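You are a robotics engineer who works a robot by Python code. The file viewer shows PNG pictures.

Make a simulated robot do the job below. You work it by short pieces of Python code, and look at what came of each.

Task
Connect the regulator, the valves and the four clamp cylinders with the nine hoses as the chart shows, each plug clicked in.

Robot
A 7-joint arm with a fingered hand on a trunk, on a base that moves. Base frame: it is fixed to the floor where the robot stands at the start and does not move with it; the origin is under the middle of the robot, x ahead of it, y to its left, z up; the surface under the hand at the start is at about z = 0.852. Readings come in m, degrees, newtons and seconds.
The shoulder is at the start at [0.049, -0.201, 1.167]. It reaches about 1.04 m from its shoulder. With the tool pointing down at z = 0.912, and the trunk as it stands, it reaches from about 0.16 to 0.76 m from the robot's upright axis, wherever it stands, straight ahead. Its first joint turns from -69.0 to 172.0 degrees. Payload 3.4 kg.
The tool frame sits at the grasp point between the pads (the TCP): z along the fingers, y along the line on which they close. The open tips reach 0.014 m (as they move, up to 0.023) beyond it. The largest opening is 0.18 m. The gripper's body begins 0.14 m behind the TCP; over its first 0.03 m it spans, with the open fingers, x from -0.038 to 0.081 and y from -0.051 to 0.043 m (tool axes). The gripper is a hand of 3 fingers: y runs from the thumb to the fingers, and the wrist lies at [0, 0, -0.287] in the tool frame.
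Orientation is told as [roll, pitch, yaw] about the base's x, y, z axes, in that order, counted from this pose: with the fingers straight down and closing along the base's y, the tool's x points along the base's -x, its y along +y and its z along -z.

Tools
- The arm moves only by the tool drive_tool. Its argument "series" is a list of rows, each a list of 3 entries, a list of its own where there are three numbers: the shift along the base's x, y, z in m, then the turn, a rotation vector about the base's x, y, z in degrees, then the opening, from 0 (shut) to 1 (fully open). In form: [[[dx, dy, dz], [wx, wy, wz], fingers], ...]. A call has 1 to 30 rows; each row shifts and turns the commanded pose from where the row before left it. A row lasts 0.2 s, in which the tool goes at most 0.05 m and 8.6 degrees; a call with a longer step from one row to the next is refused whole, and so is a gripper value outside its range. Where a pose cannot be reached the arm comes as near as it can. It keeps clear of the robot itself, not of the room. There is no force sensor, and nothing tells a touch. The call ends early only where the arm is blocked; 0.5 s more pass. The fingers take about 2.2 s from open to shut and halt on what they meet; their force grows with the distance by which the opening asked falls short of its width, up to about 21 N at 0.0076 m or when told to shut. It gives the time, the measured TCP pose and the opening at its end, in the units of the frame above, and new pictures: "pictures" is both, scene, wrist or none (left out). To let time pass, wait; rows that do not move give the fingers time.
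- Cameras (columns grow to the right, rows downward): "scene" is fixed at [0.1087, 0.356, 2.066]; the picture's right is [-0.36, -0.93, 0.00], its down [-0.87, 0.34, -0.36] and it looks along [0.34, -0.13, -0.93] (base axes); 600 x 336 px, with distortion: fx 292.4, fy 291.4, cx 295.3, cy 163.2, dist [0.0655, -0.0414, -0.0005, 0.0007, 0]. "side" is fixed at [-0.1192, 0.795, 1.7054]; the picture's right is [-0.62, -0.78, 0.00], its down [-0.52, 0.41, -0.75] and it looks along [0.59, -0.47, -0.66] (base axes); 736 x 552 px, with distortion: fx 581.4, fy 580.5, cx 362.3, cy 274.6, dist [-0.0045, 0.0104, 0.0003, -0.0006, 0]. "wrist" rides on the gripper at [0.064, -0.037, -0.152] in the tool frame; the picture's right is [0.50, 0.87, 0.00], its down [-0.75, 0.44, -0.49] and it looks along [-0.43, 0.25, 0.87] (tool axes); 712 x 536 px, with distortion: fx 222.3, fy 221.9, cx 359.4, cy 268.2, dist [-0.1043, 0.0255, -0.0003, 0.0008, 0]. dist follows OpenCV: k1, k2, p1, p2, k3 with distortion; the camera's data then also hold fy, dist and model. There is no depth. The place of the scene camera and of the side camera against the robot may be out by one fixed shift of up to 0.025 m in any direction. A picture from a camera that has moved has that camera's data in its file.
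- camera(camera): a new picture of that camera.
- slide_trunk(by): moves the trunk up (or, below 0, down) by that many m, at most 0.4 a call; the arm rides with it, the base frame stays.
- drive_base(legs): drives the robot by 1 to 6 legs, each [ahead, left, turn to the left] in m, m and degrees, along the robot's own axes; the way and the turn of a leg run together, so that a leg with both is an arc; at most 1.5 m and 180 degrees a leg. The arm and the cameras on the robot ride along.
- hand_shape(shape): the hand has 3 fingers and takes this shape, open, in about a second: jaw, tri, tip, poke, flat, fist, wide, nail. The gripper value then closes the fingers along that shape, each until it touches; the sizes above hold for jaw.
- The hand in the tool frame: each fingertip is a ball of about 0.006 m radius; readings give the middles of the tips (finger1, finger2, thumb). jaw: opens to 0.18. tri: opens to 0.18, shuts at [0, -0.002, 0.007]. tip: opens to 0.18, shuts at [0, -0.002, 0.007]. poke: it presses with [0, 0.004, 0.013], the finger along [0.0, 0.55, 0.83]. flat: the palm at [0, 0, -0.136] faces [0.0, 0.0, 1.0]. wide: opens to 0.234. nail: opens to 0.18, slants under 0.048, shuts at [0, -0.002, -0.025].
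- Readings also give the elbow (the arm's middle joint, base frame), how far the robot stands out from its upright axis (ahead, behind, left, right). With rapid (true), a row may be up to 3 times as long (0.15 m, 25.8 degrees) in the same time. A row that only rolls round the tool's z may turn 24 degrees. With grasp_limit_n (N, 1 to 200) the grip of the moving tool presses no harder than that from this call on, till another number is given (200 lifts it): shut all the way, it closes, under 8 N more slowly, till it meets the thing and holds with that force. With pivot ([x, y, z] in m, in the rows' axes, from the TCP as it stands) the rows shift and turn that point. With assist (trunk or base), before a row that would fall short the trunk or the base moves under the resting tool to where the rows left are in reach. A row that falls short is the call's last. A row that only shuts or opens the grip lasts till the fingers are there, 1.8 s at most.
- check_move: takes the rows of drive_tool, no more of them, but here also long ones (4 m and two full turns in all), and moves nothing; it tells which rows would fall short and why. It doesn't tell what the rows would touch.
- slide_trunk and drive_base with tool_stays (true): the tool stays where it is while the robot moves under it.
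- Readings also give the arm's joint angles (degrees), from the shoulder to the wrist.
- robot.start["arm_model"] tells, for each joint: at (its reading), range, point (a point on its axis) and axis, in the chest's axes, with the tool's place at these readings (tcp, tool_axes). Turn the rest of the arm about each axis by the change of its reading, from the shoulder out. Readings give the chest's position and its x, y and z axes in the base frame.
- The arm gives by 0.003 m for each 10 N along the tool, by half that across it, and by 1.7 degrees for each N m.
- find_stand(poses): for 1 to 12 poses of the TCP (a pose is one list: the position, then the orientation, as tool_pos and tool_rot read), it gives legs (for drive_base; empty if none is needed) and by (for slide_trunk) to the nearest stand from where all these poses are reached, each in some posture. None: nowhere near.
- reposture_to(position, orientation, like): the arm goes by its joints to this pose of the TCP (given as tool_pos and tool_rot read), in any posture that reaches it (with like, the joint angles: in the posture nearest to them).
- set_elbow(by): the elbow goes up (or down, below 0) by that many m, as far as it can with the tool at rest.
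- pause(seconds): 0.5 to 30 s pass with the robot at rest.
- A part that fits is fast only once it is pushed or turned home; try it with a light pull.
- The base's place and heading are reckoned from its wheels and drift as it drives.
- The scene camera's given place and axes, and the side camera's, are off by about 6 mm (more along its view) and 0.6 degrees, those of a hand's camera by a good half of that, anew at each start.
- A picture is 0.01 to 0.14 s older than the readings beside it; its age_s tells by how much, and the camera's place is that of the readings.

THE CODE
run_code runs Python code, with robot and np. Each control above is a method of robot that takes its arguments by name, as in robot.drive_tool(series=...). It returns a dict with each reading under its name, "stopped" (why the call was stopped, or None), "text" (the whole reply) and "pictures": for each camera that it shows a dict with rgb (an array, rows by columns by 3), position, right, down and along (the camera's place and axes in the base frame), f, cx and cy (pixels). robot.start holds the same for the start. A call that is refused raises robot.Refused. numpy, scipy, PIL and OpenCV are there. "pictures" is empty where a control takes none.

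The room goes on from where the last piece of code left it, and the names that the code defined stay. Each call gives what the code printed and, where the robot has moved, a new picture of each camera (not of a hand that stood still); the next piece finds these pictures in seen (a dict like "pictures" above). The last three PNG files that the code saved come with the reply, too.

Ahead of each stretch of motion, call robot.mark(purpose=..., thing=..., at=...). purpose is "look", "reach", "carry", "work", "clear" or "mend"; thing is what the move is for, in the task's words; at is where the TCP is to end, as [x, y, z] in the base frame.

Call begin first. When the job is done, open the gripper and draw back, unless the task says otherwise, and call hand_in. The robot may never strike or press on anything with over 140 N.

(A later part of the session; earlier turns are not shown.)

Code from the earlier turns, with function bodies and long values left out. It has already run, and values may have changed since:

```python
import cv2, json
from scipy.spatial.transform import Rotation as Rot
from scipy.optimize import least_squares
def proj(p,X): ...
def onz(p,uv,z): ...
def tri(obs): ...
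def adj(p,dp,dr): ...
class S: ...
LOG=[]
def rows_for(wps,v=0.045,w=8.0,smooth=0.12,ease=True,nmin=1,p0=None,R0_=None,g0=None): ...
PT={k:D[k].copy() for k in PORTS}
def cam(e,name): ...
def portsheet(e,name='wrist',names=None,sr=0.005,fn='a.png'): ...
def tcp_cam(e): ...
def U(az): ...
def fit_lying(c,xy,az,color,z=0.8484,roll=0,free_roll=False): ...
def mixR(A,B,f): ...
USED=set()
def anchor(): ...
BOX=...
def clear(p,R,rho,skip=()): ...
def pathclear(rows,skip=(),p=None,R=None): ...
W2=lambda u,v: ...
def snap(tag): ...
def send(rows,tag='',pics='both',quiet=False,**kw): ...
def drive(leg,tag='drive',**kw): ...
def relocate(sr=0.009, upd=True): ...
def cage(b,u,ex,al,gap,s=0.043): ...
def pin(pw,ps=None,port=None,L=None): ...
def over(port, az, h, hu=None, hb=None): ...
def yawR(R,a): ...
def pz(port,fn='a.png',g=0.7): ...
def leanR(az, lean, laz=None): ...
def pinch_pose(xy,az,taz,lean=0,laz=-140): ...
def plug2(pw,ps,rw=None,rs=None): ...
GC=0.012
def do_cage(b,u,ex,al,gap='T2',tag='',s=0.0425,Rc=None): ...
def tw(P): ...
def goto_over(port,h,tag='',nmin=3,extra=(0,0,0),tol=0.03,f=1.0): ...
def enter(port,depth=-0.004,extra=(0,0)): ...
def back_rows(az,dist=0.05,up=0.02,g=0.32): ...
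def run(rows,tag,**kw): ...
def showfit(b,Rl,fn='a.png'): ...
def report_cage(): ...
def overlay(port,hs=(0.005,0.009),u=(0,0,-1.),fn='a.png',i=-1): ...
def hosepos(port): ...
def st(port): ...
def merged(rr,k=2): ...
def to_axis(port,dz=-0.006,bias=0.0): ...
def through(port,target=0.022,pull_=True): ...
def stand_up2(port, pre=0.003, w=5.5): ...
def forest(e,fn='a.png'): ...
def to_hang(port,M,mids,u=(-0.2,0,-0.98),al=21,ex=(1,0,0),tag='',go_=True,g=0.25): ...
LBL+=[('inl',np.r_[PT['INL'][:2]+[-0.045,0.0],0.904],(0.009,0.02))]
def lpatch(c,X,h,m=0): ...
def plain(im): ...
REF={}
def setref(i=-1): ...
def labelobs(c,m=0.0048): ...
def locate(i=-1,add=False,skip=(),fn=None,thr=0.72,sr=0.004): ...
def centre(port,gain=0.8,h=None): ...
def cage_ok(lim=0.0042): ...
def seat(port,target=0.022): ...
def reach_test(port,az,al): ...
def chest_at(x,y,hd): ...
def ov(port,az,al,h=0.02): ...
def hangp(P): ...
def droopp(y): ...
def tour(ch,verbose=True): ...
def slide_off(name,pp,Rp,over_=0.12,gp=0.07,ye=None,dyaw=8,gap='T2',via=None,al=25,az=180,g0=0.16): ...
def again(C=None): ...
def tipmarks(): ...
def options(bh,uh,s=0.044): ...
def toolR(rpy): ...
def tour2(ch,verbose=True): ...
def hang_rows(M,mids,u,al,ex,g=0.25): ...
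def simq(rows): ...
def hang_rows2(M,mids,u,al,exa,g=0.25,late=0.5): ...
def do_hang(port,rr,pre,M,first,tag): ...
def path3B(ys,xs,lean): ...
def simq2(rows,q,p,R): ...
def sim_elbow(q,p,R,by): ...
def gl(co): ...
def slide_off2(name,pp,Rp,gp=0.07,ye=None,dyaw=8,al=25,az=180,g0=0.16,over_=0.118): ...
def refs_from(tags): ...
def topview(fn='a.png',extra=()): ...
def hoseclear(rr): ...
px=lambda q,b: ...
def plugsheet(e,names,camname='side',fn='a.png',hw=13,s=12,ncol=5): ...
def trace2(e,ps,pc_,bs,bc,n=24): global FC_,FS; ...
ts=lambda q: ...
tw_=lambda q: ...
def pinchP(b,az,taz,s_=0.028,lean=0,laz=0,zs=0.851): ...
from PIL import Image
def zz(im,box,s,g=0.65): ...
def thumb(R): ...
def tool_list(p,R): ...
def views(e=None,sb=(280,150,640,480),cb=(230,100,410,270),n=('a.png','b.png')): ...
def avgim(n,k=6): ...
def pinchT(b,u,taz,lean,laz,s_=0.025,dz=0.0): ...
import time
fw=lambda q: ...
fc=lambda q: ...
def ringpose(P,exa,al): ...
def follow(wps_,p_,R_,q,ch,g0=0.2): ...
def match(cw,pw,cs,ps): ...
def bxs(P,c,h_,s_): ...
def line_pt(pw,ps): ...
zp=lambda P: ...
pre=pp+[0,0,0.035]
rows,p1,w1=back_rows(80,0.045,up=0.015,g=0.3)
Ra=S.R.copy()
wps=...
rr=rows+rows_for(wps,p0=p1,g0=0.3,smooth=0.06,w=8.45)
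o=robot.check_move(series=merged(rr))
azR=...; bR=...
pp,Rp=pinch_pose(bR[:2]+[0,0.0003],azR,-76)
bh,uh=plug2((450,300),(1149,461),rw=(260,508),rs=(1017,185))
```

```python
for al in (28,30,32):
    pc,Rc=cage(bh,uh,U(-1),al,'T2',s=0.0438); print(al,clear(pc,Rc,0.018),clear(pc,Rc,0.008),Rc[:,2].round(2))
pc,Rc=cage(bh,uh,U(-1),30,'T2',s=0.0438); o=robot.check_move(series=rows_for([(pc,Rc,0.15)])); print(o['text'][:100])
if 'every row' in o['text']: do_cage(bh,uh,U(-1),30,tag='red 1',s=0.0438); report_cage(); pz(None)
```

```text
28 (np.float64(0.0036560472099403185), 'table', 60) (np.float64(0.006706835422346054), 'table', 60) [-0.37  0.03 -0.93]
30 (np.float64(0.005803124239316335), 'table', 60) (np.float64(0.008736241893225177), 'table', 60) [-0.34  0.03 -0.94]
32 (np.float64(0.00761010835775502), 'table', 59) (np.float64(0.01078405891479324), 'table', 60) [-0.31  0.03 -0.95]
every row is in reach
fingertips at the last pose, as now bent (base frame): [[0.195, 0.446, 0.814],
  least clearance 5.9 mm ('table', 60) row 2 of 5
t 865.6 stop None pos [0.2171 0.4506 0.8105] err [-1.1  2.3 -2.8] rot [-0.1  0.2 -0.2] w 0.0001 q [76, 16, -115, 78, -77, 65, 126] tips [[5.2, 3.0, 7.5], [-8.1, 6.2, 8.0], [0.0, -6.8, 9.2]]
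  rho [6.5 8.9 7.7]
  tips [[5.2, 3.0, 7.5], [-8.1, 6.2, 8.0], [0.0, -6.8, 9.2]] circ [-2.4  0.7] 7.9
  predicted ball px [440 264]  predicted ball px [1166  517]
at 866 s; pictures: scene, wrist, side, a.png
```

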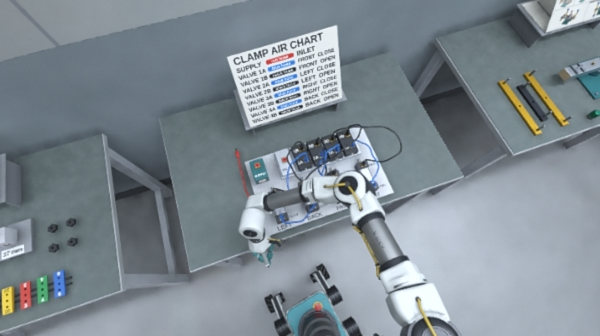

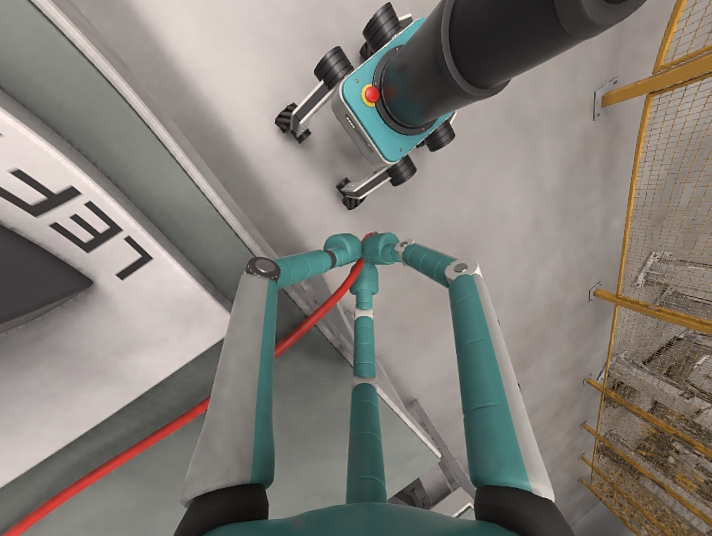

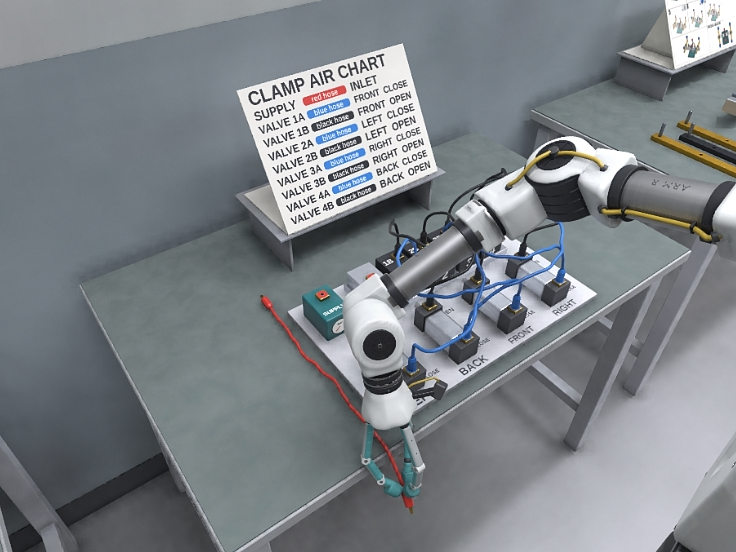

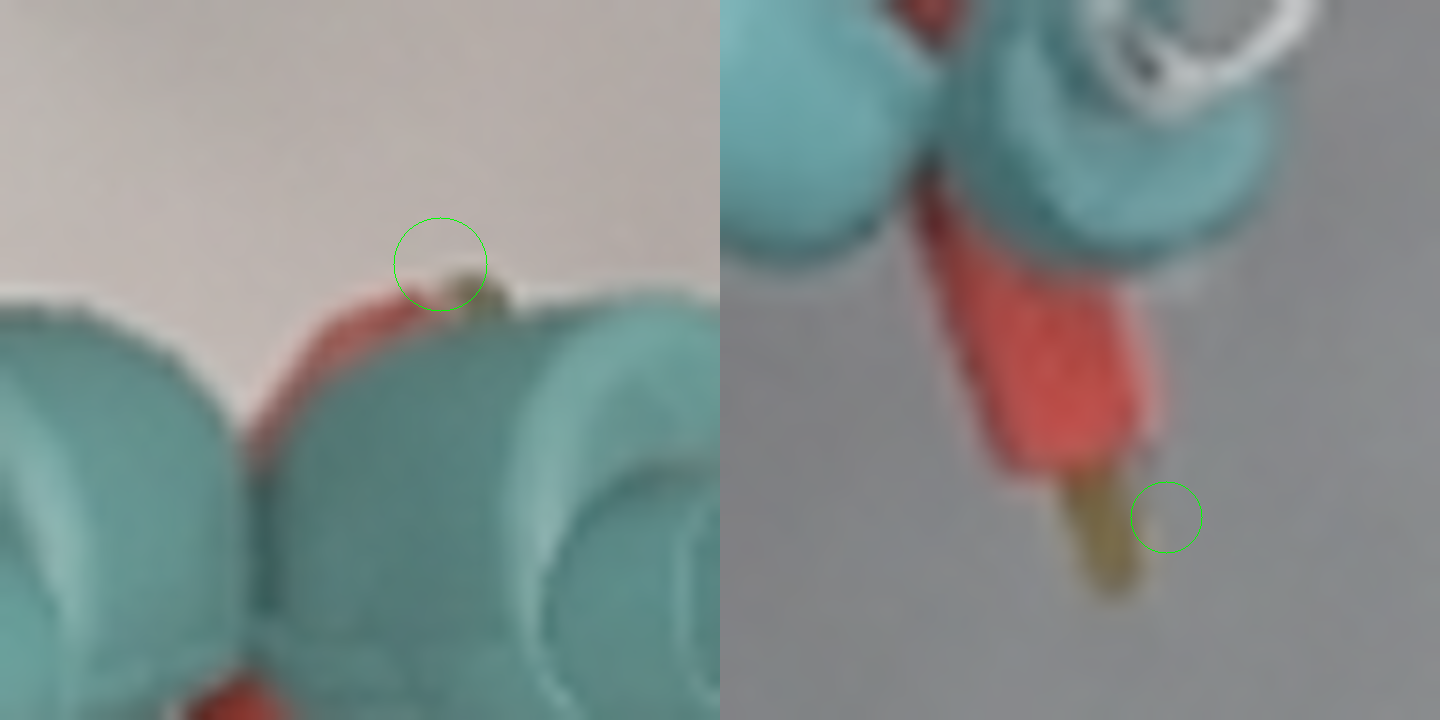

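```python
pin((470,312),(1105,561))
top=np.array([0.15,0.45,1.335]); Rt=leanR(0,15,tw(top)); p0=S.p.copy(); Ra=S.R.copy()
wps=[(p0+[-0.03,0,0.035],mixR(Ra,leanR(-58,0,0),0.4),GC,0.025),([0.15,0.455,1.03],leanR(-45,3,tw(top)),GC,0.045),([0.15,0.452,1.24],leanR(-15,11,tw(top)),GC,0.045),(top,Rt,GC,0.02)]
rr=rows_for(wps,smooth=0.1); rr=[[a,b_,GC] for a,b_,_ in rr]; print(len(rr),simq(rr)[0][::3].round().astype(int))
robot.mark(purpose='carry',thing='red hose, first plug to SUPPLY',at=over('SUP',110,0.022)[0].tolist())
r=run(rr,'red top')
if r: report_cage()
```

```text
hb [ 9.5 10.8 52.3] L 46.4 hu [0.214 0.223 0.951] alpha 18.0 res [[-0.3, 0.9], [0.6, 0.2]] axis [-0.604  0.124 -0.787] 
17 [[  78   16 -115   82  -79   64  129]
 [  90   17 -114  104  -89   65  147]
 [ 104   17 -106  118  -87   72  150]
 [ 114   21  -94  120  -76   79  130]
 [ 120   25  -86  117  -68   85  113]
 [ 124   26  -81  114  -64   88  101]]
  least clearance 20.3 mm ('table', 59) row 0 of 17
t 869.7 stop None pos [0.1497 0.4515 1.3339] err [-0.3  1.5 -1.1] rot [-0.2 -0.3 -0.5] w 0.0001 q [124, 24, -80, 113, -64, 90, 101] tips [[5.0, 2.1, 7.0], [-8.6, 5.9, 9.1], [0.0, -6.8, 9.2]]
  tips [[5.0, 2.1, 7.0], [-8.6, 5.9, 9.1], [0.0, -6.8, 9.2]] circ [-2.8  0.6] 7.9
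at 870 s; pictures: scene, wrist, side
```

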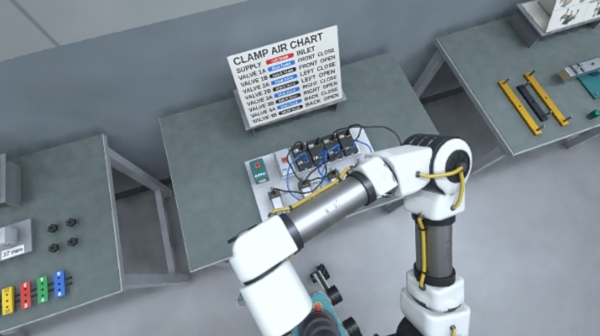

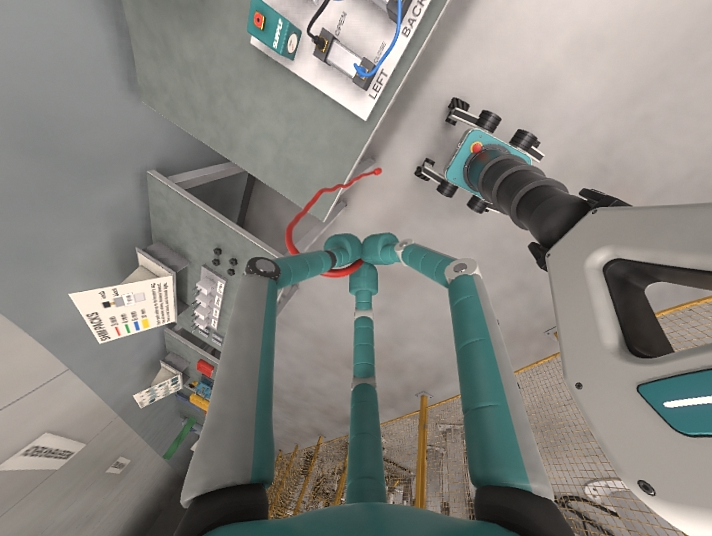

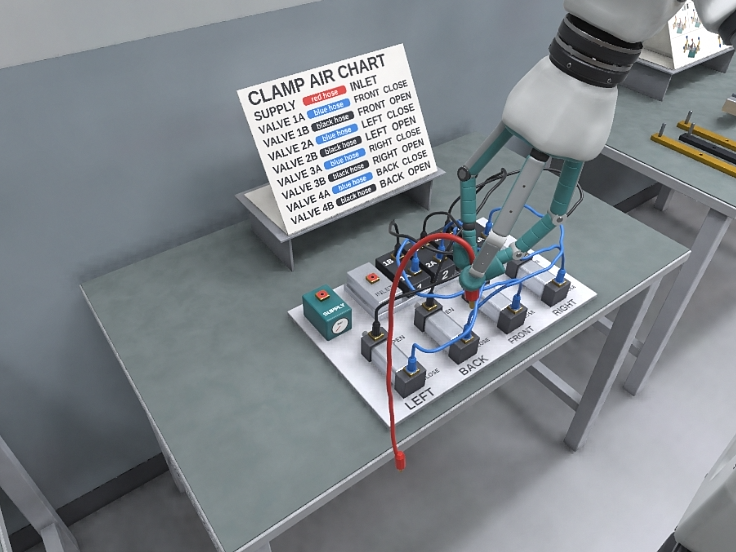

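```python
def redtip():
    s=robot.camera(camera='side')['pictures']['side']; im=s['rgb'].astype(int); m=(im[...,0]>140)&(im[...,0]>im[...,1]+60)&(im[...,0]>im[...,2]+60); m[:330]=False
    ys,xs=np.nonzero(m); k=ys>ys.max()-12; return int(xs[k].mean()),int(ys[k].mean())
out=[]
for i in range(10): out.append(redtip()); time.sleep(0.12)
print(out)
e=snap('red top 2'); print(tri([(cam(e,'side'),redtip()),(cam(e,'wrist'),(378,172))]))
```

```text
[(372, 439), (401, 451), (380, 439), (358, 429), (370, 439), (397, 450), (385, 438), (362, 427), (371, 441), (394, 454)]
(array([0.2165, 0.4933, 0.97  ]), [array([16.8,  6.8]), array([-11.7,   0.7])])
at 877 s; pictures: none, as the robot has not moved
```

```python
Ra=S.R.copy()
wps=[([0.185,0.44,1.29],leanR(55,11,tw(top)),GC,0.03),([0.225,0.43,1.18],leanR(95,5,tw(top)),GC,0.035),([0.27,0.42,1.08],leanR(108,2,0),GC,0.035)]
rr=rows_for(wps,smooth=0.12); rr=[[a,b_,GC] for a,b_,_ in rr]; print(len(rr),simq(rr)[0][::3].round().astype(int))
r=run(rr,'red lowered')
if r: report_cage()
```

```text
17 [[123  25 -80 112 -64  90  96]
 [119  26 -80 112 -67  91  72]
 [116  26 -80 111 -69  93  48]
 [110  26 -83 111 -73  92  23]
 [104  26 -87 109 -78  91  -2]
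 [ 97  26 -93 102 -83  88 -23]]
  least clearance 179.5 mm ('cylL', 0) row 16 of 17
t 885.4 stop None pos [0.2684 0.4212 1.0774] err [-1.6  1.2 -2.6] rot [ 0.1 -0.2 -0.3] w 0.0001 q [91, 26, -88, 102, -87, 92, -24] tips [[5.0, 2.1, 7.0], [-8.6, 5.9, 9.1], [0.0, -6.8, 9.2]]
  tips [[5.0, 2.1, 7.0], [-8.6, 5.9, 9.1], [0.0, -6.8, 9.2]] circ [-2.8  0.6] 7.9
at 886 s; pictures: scene, wrist, side
```

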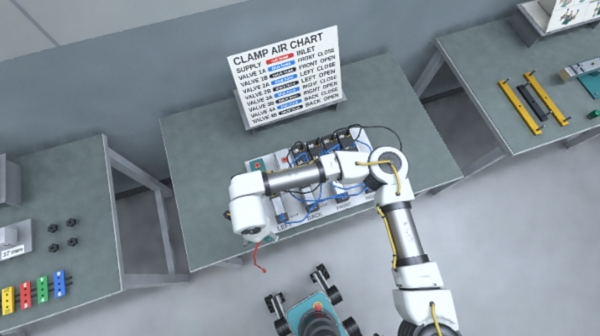

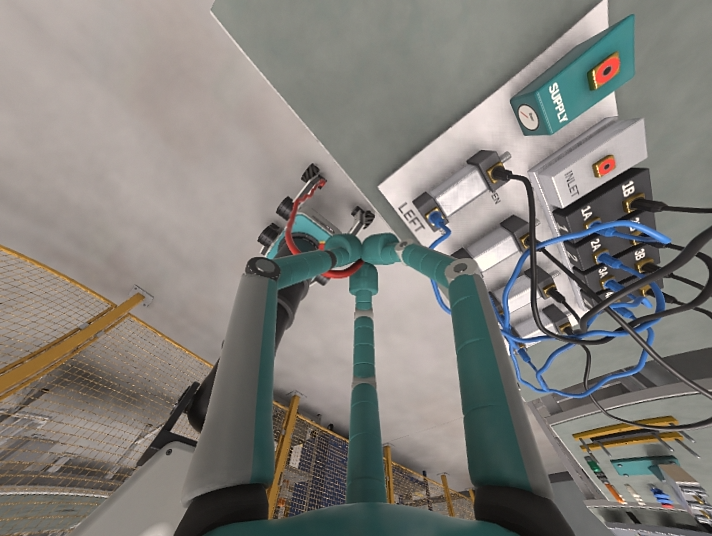

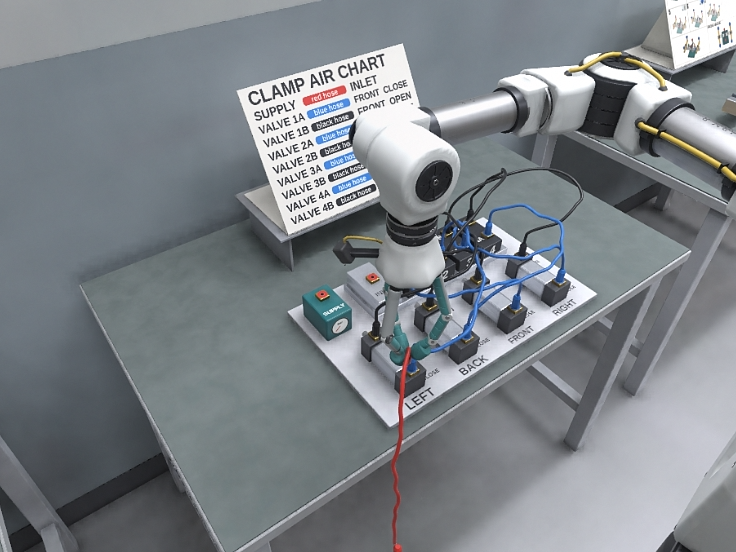

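```python
drive([0.11,0.0,0]); report_cage(); relocate(); print(S.p)
```

```text
t 891.0 stop None pos [0.3799 0.4375 1.0787] err [0. 0. 0.] rot [0. 0. 0.] w 0.0001 q [91, 25, -88, 102, -87, 92, -24] tips [[5.0, 2.1, 7.0], [-8.6, 5.9, 9.1], [0.0, -6.8, 9.2]]
  base [-0.0454, 0.3647, 7.6] None
  tips [[5.0, 2.1, 7.0], [-8.6, 5.9, 9.1], [0.0, -6.8, 9.2]] circ [-2.8  0.6] 7.9
  offsets {'SUP': [0.3, 1.3], 'INL': [0.5, 0.6]}
  too few
[0.3799 0.4375 1.0787]
at 892 s; pictures: scene, wrist, side
```

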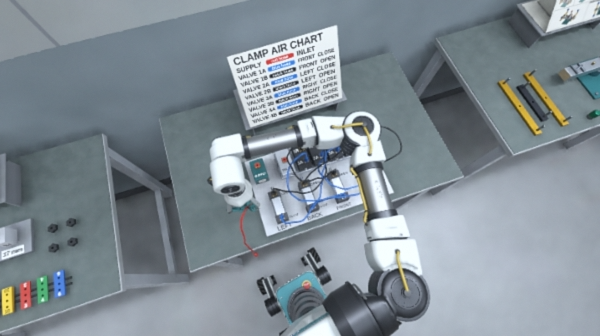

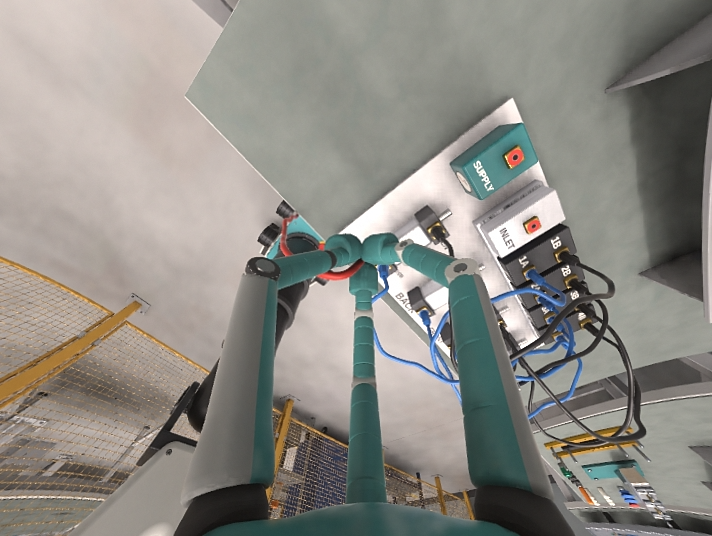

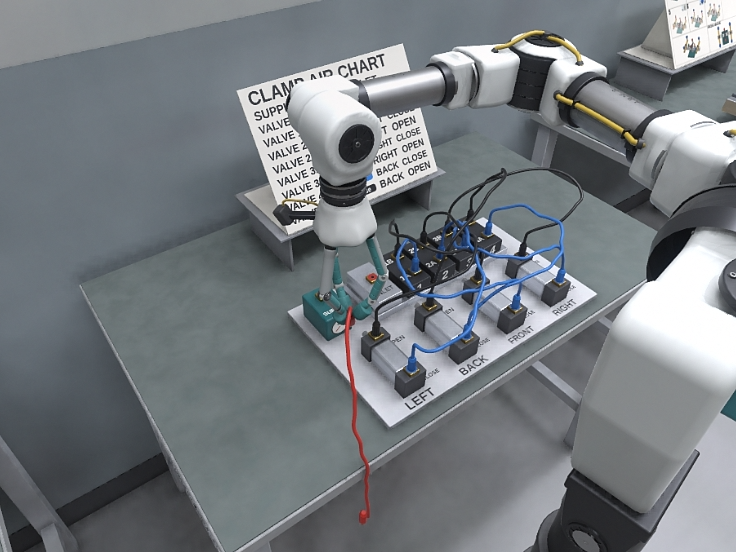

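```python
REF.clear(); locate(); pz(None)
```

```text
located: TOO FEW marks ['SUP']
  predicted ball px [455 282]  predicted ball px [1092  443]
at 892 s; pictures: a.png
```

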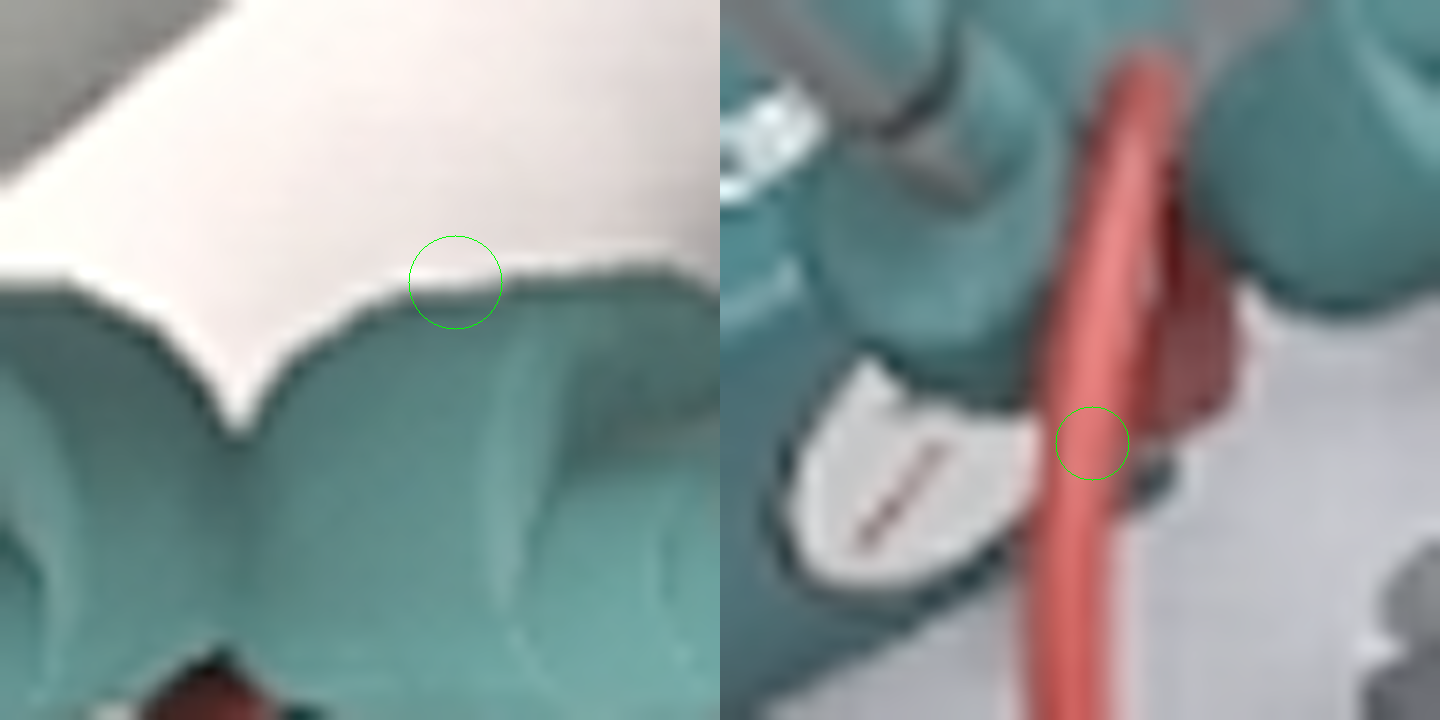

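```python
pin(None,(1138,450),L=0.0462)
pI,RI=over('SUP',132,0.026); print(pI,RI[:,2],clear(pI,RI,0.008))
wps=[([0.445,0.398,1.045],mixR(S.R,RI,0.5),GC,0.035),(pI+[-0.03,0.006,0.02],RI,GC,0.03),(pI,RI,GC,0.018)]
rr=rows_for(wps,smooth=0.1); rr=[[a,b_,GC] for a,b_,_ in rr]; print(simq(rr)[0][-1].round())
robot.mark(purpose='carry',thing='red hose, first plug to SUPPLY',at=pI.tolist())
r=run(rr+[[[0,0,0],[0,0,0],GC]],'over SUP')
if r: report_cage(); REF.clear(); locate(); setref(); pz('SUP')
```

```text
hb [ 6.  12.2 52.5] L 46.2 hu [0.144 0.261 0.955] alpha 17.3 res 0 axis [ 0.185 -0.202 -0.962] 
[0.5757 0.3558 0.9984] [-0.2829  0.092  -0.9547] (np.float64(0.06502017802465337), 'pSUP', 0)
[ 84.  22. -92.  48. -78.  93. -99.]
  least clearance 64.0 mm ('pSUP', 0) row 9 of 11
t 894.6 stop None pos [0.5769 0.3569 1.0003] err [1.2 1.1 1.9] rot [ 0.1 -0.3 -0. ] w 0.0001 q [82, 22, -87, 50, -82, 95, -98] tips [[5.0, 2.1, 7.0], [-8.6, 5.9, 9.1], [0.0, -6.8, 9.2]]
  tips [[5.0, 2.1, 7.0], [-8.6, 5.9, 9.1], [0.0, -6.8, 9.2]] circ [-2.8  0.6] 7.9
  located: TOO FEW marks ['INL']
  label references ['1Bl']
  predicted ball px [446 305]  predicted ball px [1110  486]
at 895 s; pictures: scene, wrist, side, a.png
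```

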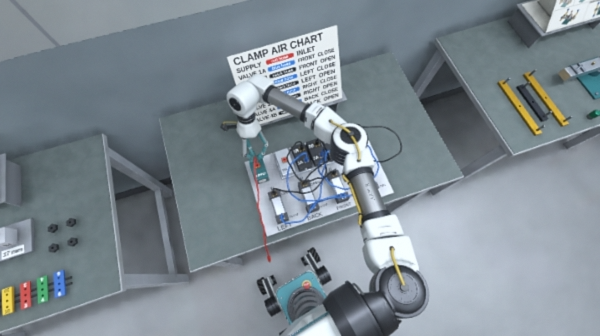

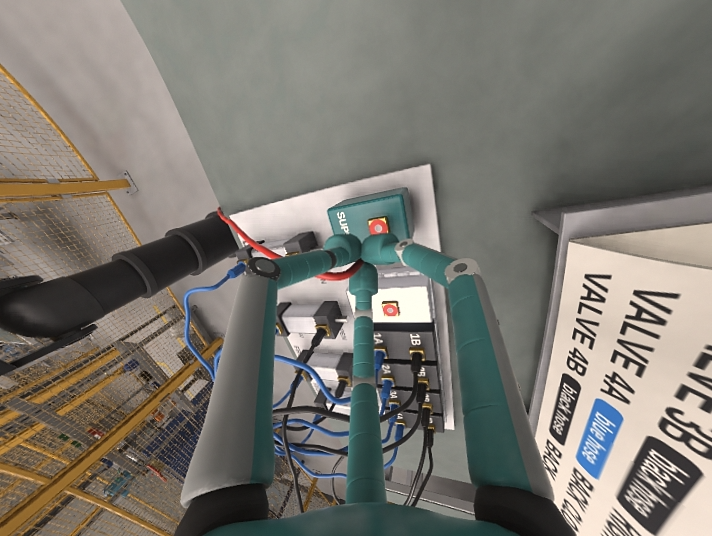

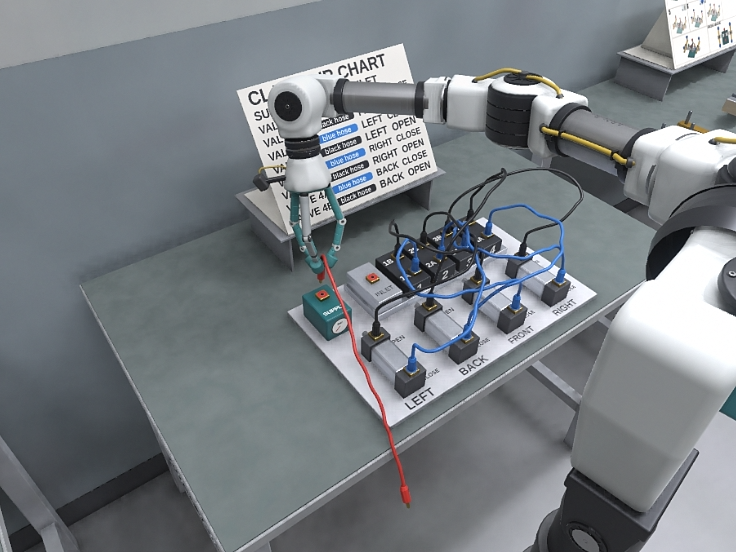

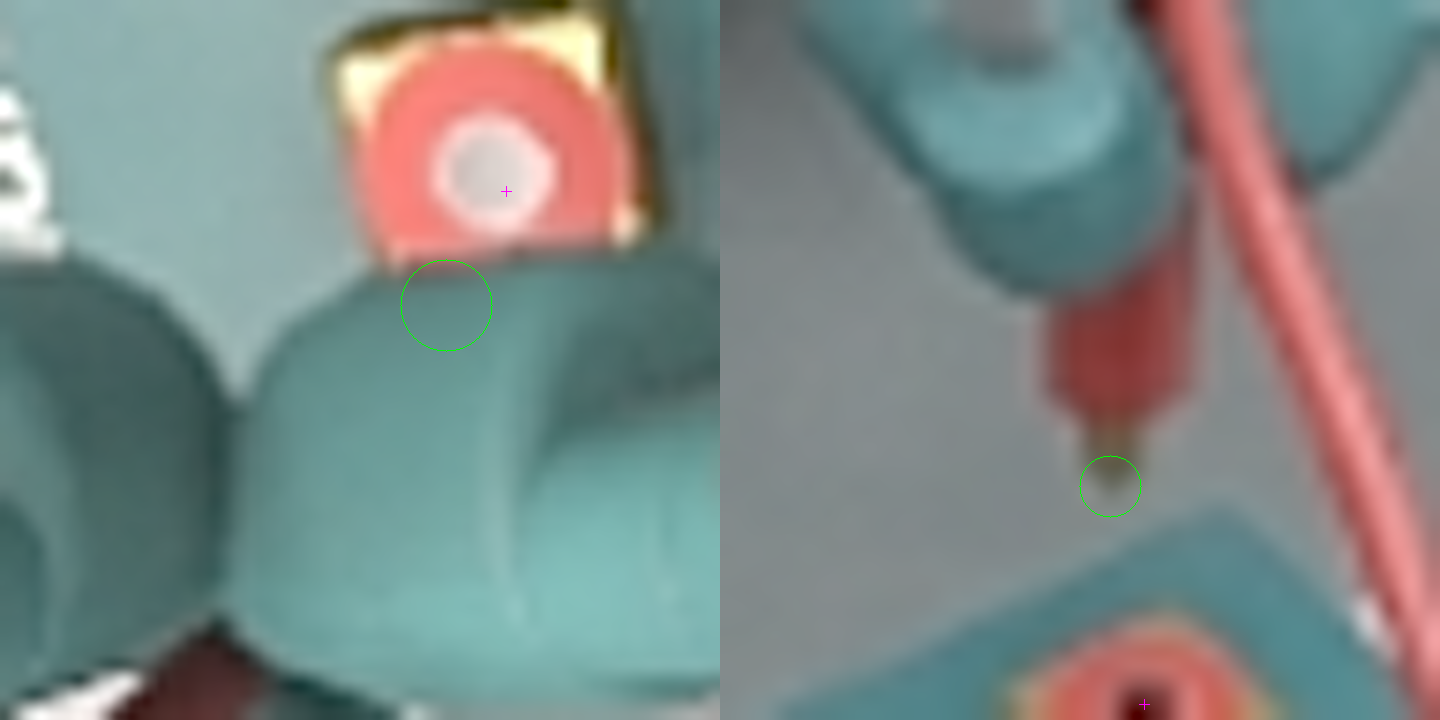

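```python
print(BOX['supply'],BOX['inlet'],[(n,np.round(X,3).tolist(),h) for n,X,h in LBL if n in('1Bl','inl','1Al')])
idx={l['tag']:i for i,l in enumerate(LOG)}
def locate2(extra,i=-1):
    e=LOG[i]; c=cam(e,'wrist') if 'cam' not in e else None
    e.pop('cam',None); e.pop('tcp',None); c=cam(e,'wrist'); o=dict(extra); o.update(labelobs(c))
    po=portsheet(e,names=[k for k in ('SUP','INL') if k not in USED and k not in o],sr=0.004,fn=None) if any(k not in USED and k not in o for k in ('SUP','INL')) else {}
    o.update({k:(v[0],PT[k]) for k,v in po.items() if v[1]>0.7})
    ks=list(o); uv=np.array([o[k][0] for k in ks]); X=np.array([o[k][1] for k in ks])
    f=lambda x:np.r_[((proj(adj(c,x[:3],x[3:]),X)-uv)/0.3).ravel(),x[:3]/0.0015,x[3:]/0.002]
    s_=least_squares(f,np.zeros(6),loss='cauchy',f_scale=2,x_scale=0.001); x=s_.x; e['cam']=adj(c,x[:3],x[3:]); p,R=tcp_cam(e); dR=Rot.from_rotvec(x[3:]).as_matrix()
    e['tcp']=(c['position']+x[:3]+dR@(p-c['position']),dR@R); print('  located2',ks,(s_.fun[:-6].reshape(-1,2)*0.3).round(2).tolist(),'shift',(x[:3]*1e3).round(1),'tcp-S.p',((e['tcp'][0]-S.p)*1e3).round(1))
sup_px=W2(492,173); refs_from(['over 1B again','pre K1 pinch 2']); locate2({'SUP':(np.array(sup_px),PT['SUP'])})
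Image.fromarray(zz(LOG[-1]['pics']['wrist']['rgb'],(310,150,460,360),5,0.9)).save('b.png'); pz('SUP')
```

```text
(array([0.023, 0.201, 0.881]), array([0.043, 0.031, 0.031])) (array([0.026 , 0.085 , 0.8772]), array([0.055 , 0.03  , 0.0272])) [('1Al', [0.523, 0.178, 0.904], (0.009, 0.009)), ('1Bl', [0.58, 0.176, 0.904], (0.009, 0.009)), ('inl', [0.514, 0.242, 0.904], (0.009, 0.02))]
  label references ['3Al', '1Bl', '4Bl', 'inl']
  label references ['LCn1', 'BCn2', 'LOo', '1Al', '1Bl', '2Bl', 'inl']
  located2 ['SUP', '1Bl', 'INL'] [[0.02, 0.16], [0.2, 0.2], [-0.16, -0.5]] shift [ 0.6 -1.2 -0. ] tcp-S.p [ 2.8 -0.3  1.6]
  predicted ball px [446 305]  predicted ball px [1097  476]
at 895 s; pictures: b.png, a.png
```

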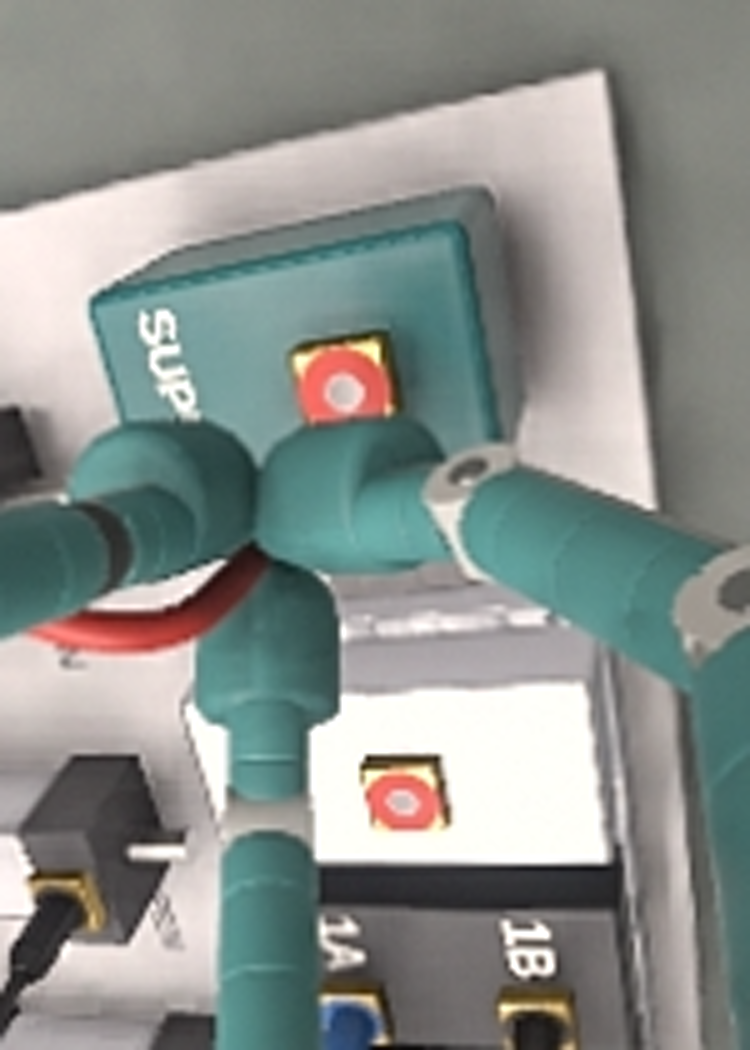

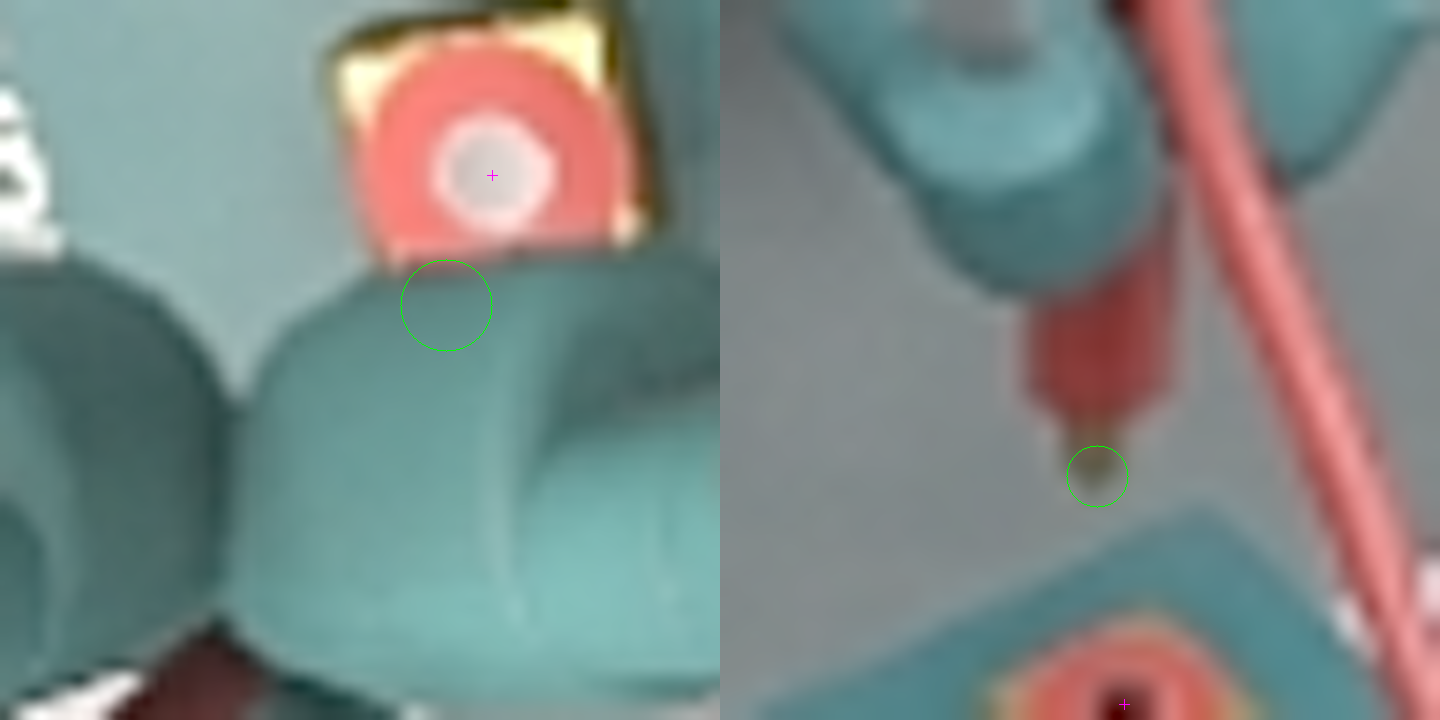

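```python
e=LOG[-1]; c=e['cam']; REF.clear(); setref()
def addref(n,px,z,h):
    X=onz(c,np.array(px,float),z)[0]; REF[n]=(X,h,cv2.cvtColor(lpatch(c,X,h),cv2.COLOR_RGB2GRAY).astype(np.float32))
zq=lambda u,v:(310+(u+.5)/5-.5,150+(v+.5)/5-.5)
addref('Sl',zq(158,335),0.912,(0.007,0.007)); addref('plc',zq(598,78),0.851,(0.008,0.008)); addref('sc1',zq(103,300),0.912,(0.005,0.005)); addref('sc2',zq(452,235),0.912,(0.006,0.006)); addref('inlp',zq(403,800),0.9102,(0.011,0.011))
pin(None,(1095,459),port='SUP',L=0.0458)
goto_over('SUP',0.0055,f=0.8)
```

```text
label references ['1Bl']
  hb [ 6.5 13.9 51.6] L 45.8 hu [0.155 0.299 0.942] alpha 19.7 res 0 axis [ 0.042 -0.025 -0.999] ball-port [ 4.8 -1.5 28.1]
t 896.5 stop None pos [0.5738 0.3569 0.9764] err [-1.8  1.  -1. ] rot [-0.1  0.3 -0.1] w 0.0001 q [80, 21, -87, 46, -81, 95, -100] tips [[5.0, 2.1, 7.0], [-8.6, 5.9, 9.1], [0.0, -6.8, 9.2]]
  located with INL 1Bl Sl plc sc1 sc2 inlp res 0.53 tcp-S.p [-0.1 -1.  -0.7] rot [-0.25  0.28 -0.14]
  ball-port [-0.3 -1.2  4.8] axis [ 0.003 -0.01  -1.   ]
  predicted ball px [458 302]  predicted ball px [1114  465]
at 897 s; pictures: scene, wrist, side, a.png
```

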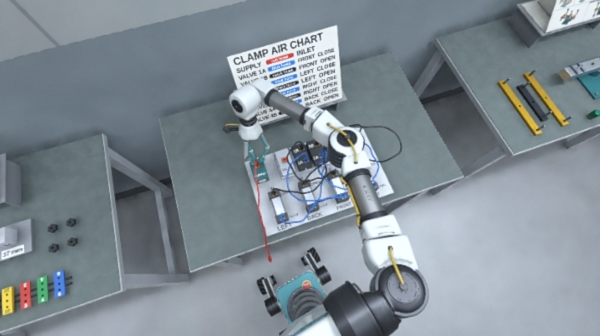

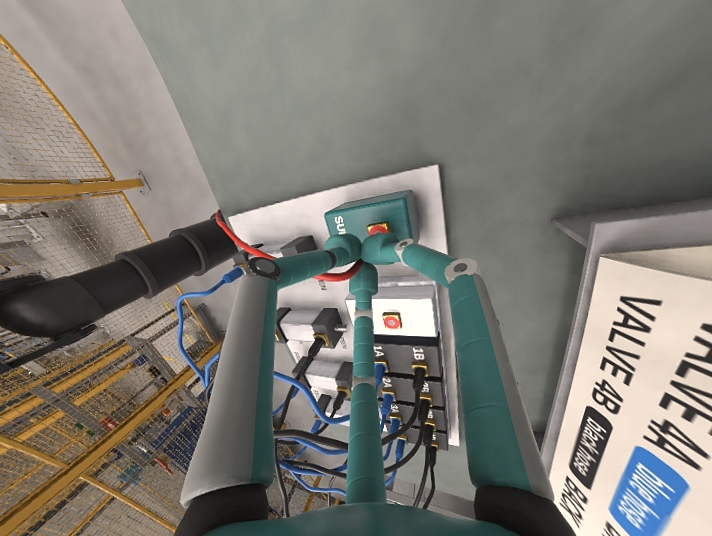

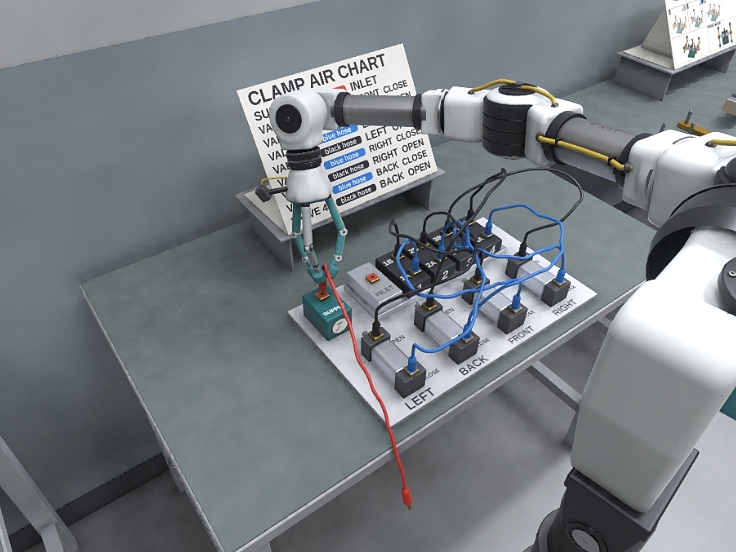

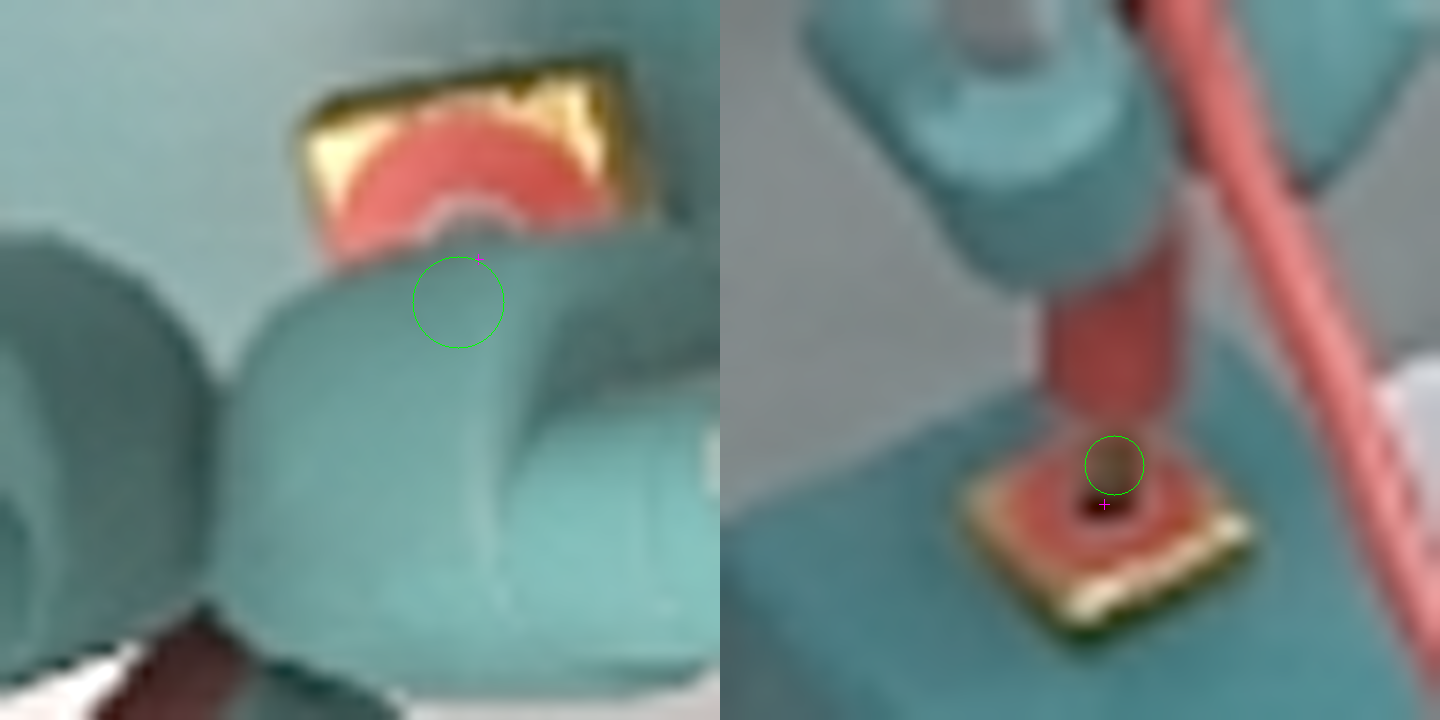

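```python
import inspect
print(LOG[-1]['tag'], USED)
print(pin(None,(1114,465),port='SUP',L=0.0458))
pz('SUP')
```

```text
just above SUP {'RO', '4B', 'RC', '3A', '2B', 'BO', 'FO', '2A', '4A', '3B', 'LC', 'BC', '1A', 'LO', 'FC', '1B'}
  hb [ 6.5 13.9 51.6] L 45.8 hu [0.155 0.298 0.942] alpha 19.7 res 0 axis [ 0.003 -0.008 -1.   ] ball-port [-0.4 -1.2  4.8]
[0.5727 0.3548 0.923 ]
  predicted ball px [457 302]  predicted ball px [1114  465]
at 897 s; pictures: a.png
```

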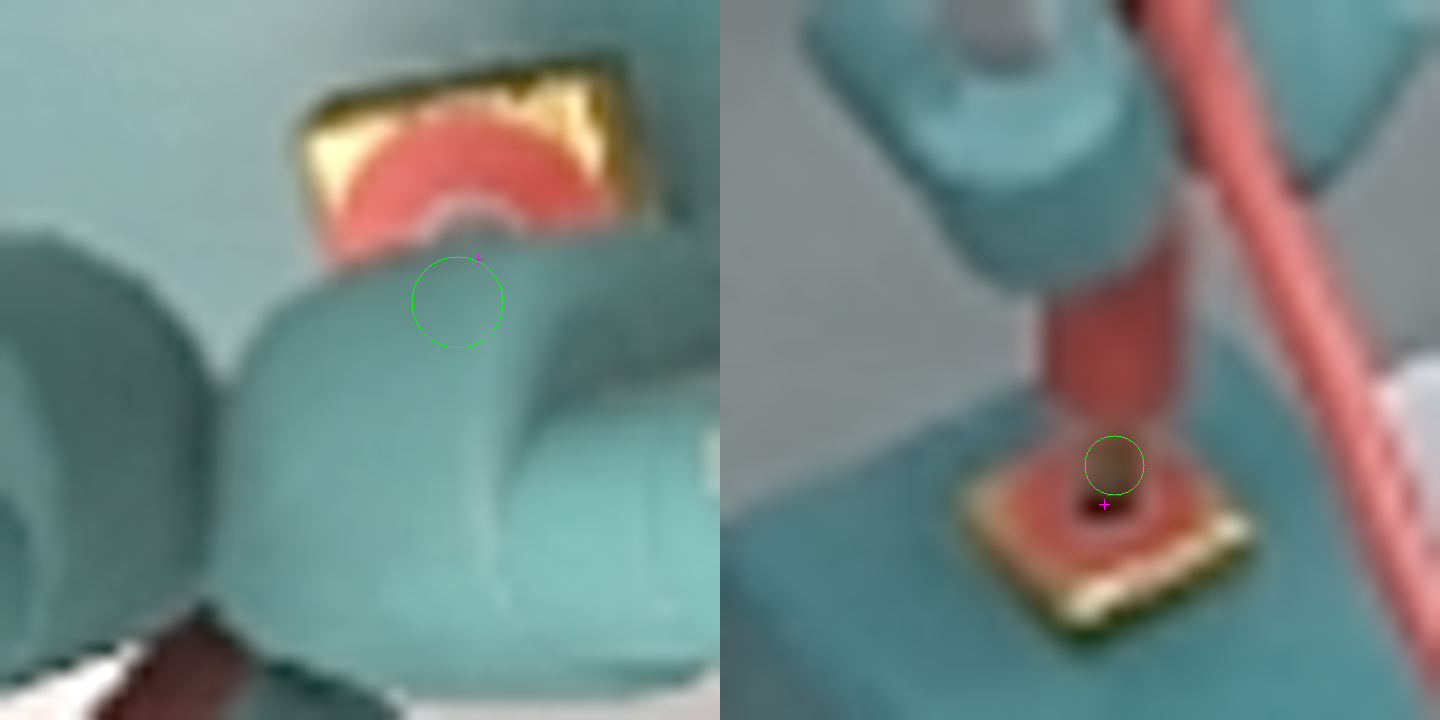

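```python
robot.mark(purpose='work',thing='red hose plug into SUPPLY',at=[float(x) for x in (np.array(LOG[-1]['pos'])+np.array([0,0,-0.012]))] if 'pos' in LOG[-1] else [0.573,0.356,0.95])
enter('SUP',depth=-0.007)
overlay('SUP')
```

```text
located with INL 1Bl Sl plc sc1 sc2 inlp res 0.52 tcp-S.p [-0.2 -0.   1.9] rot [ 0.16 -0.06  0.02]
  entered: ball-port [-0.1  0.1 -5.1] give 1.9
at 898 s; pictures: scene, wrist, side, a.png
```

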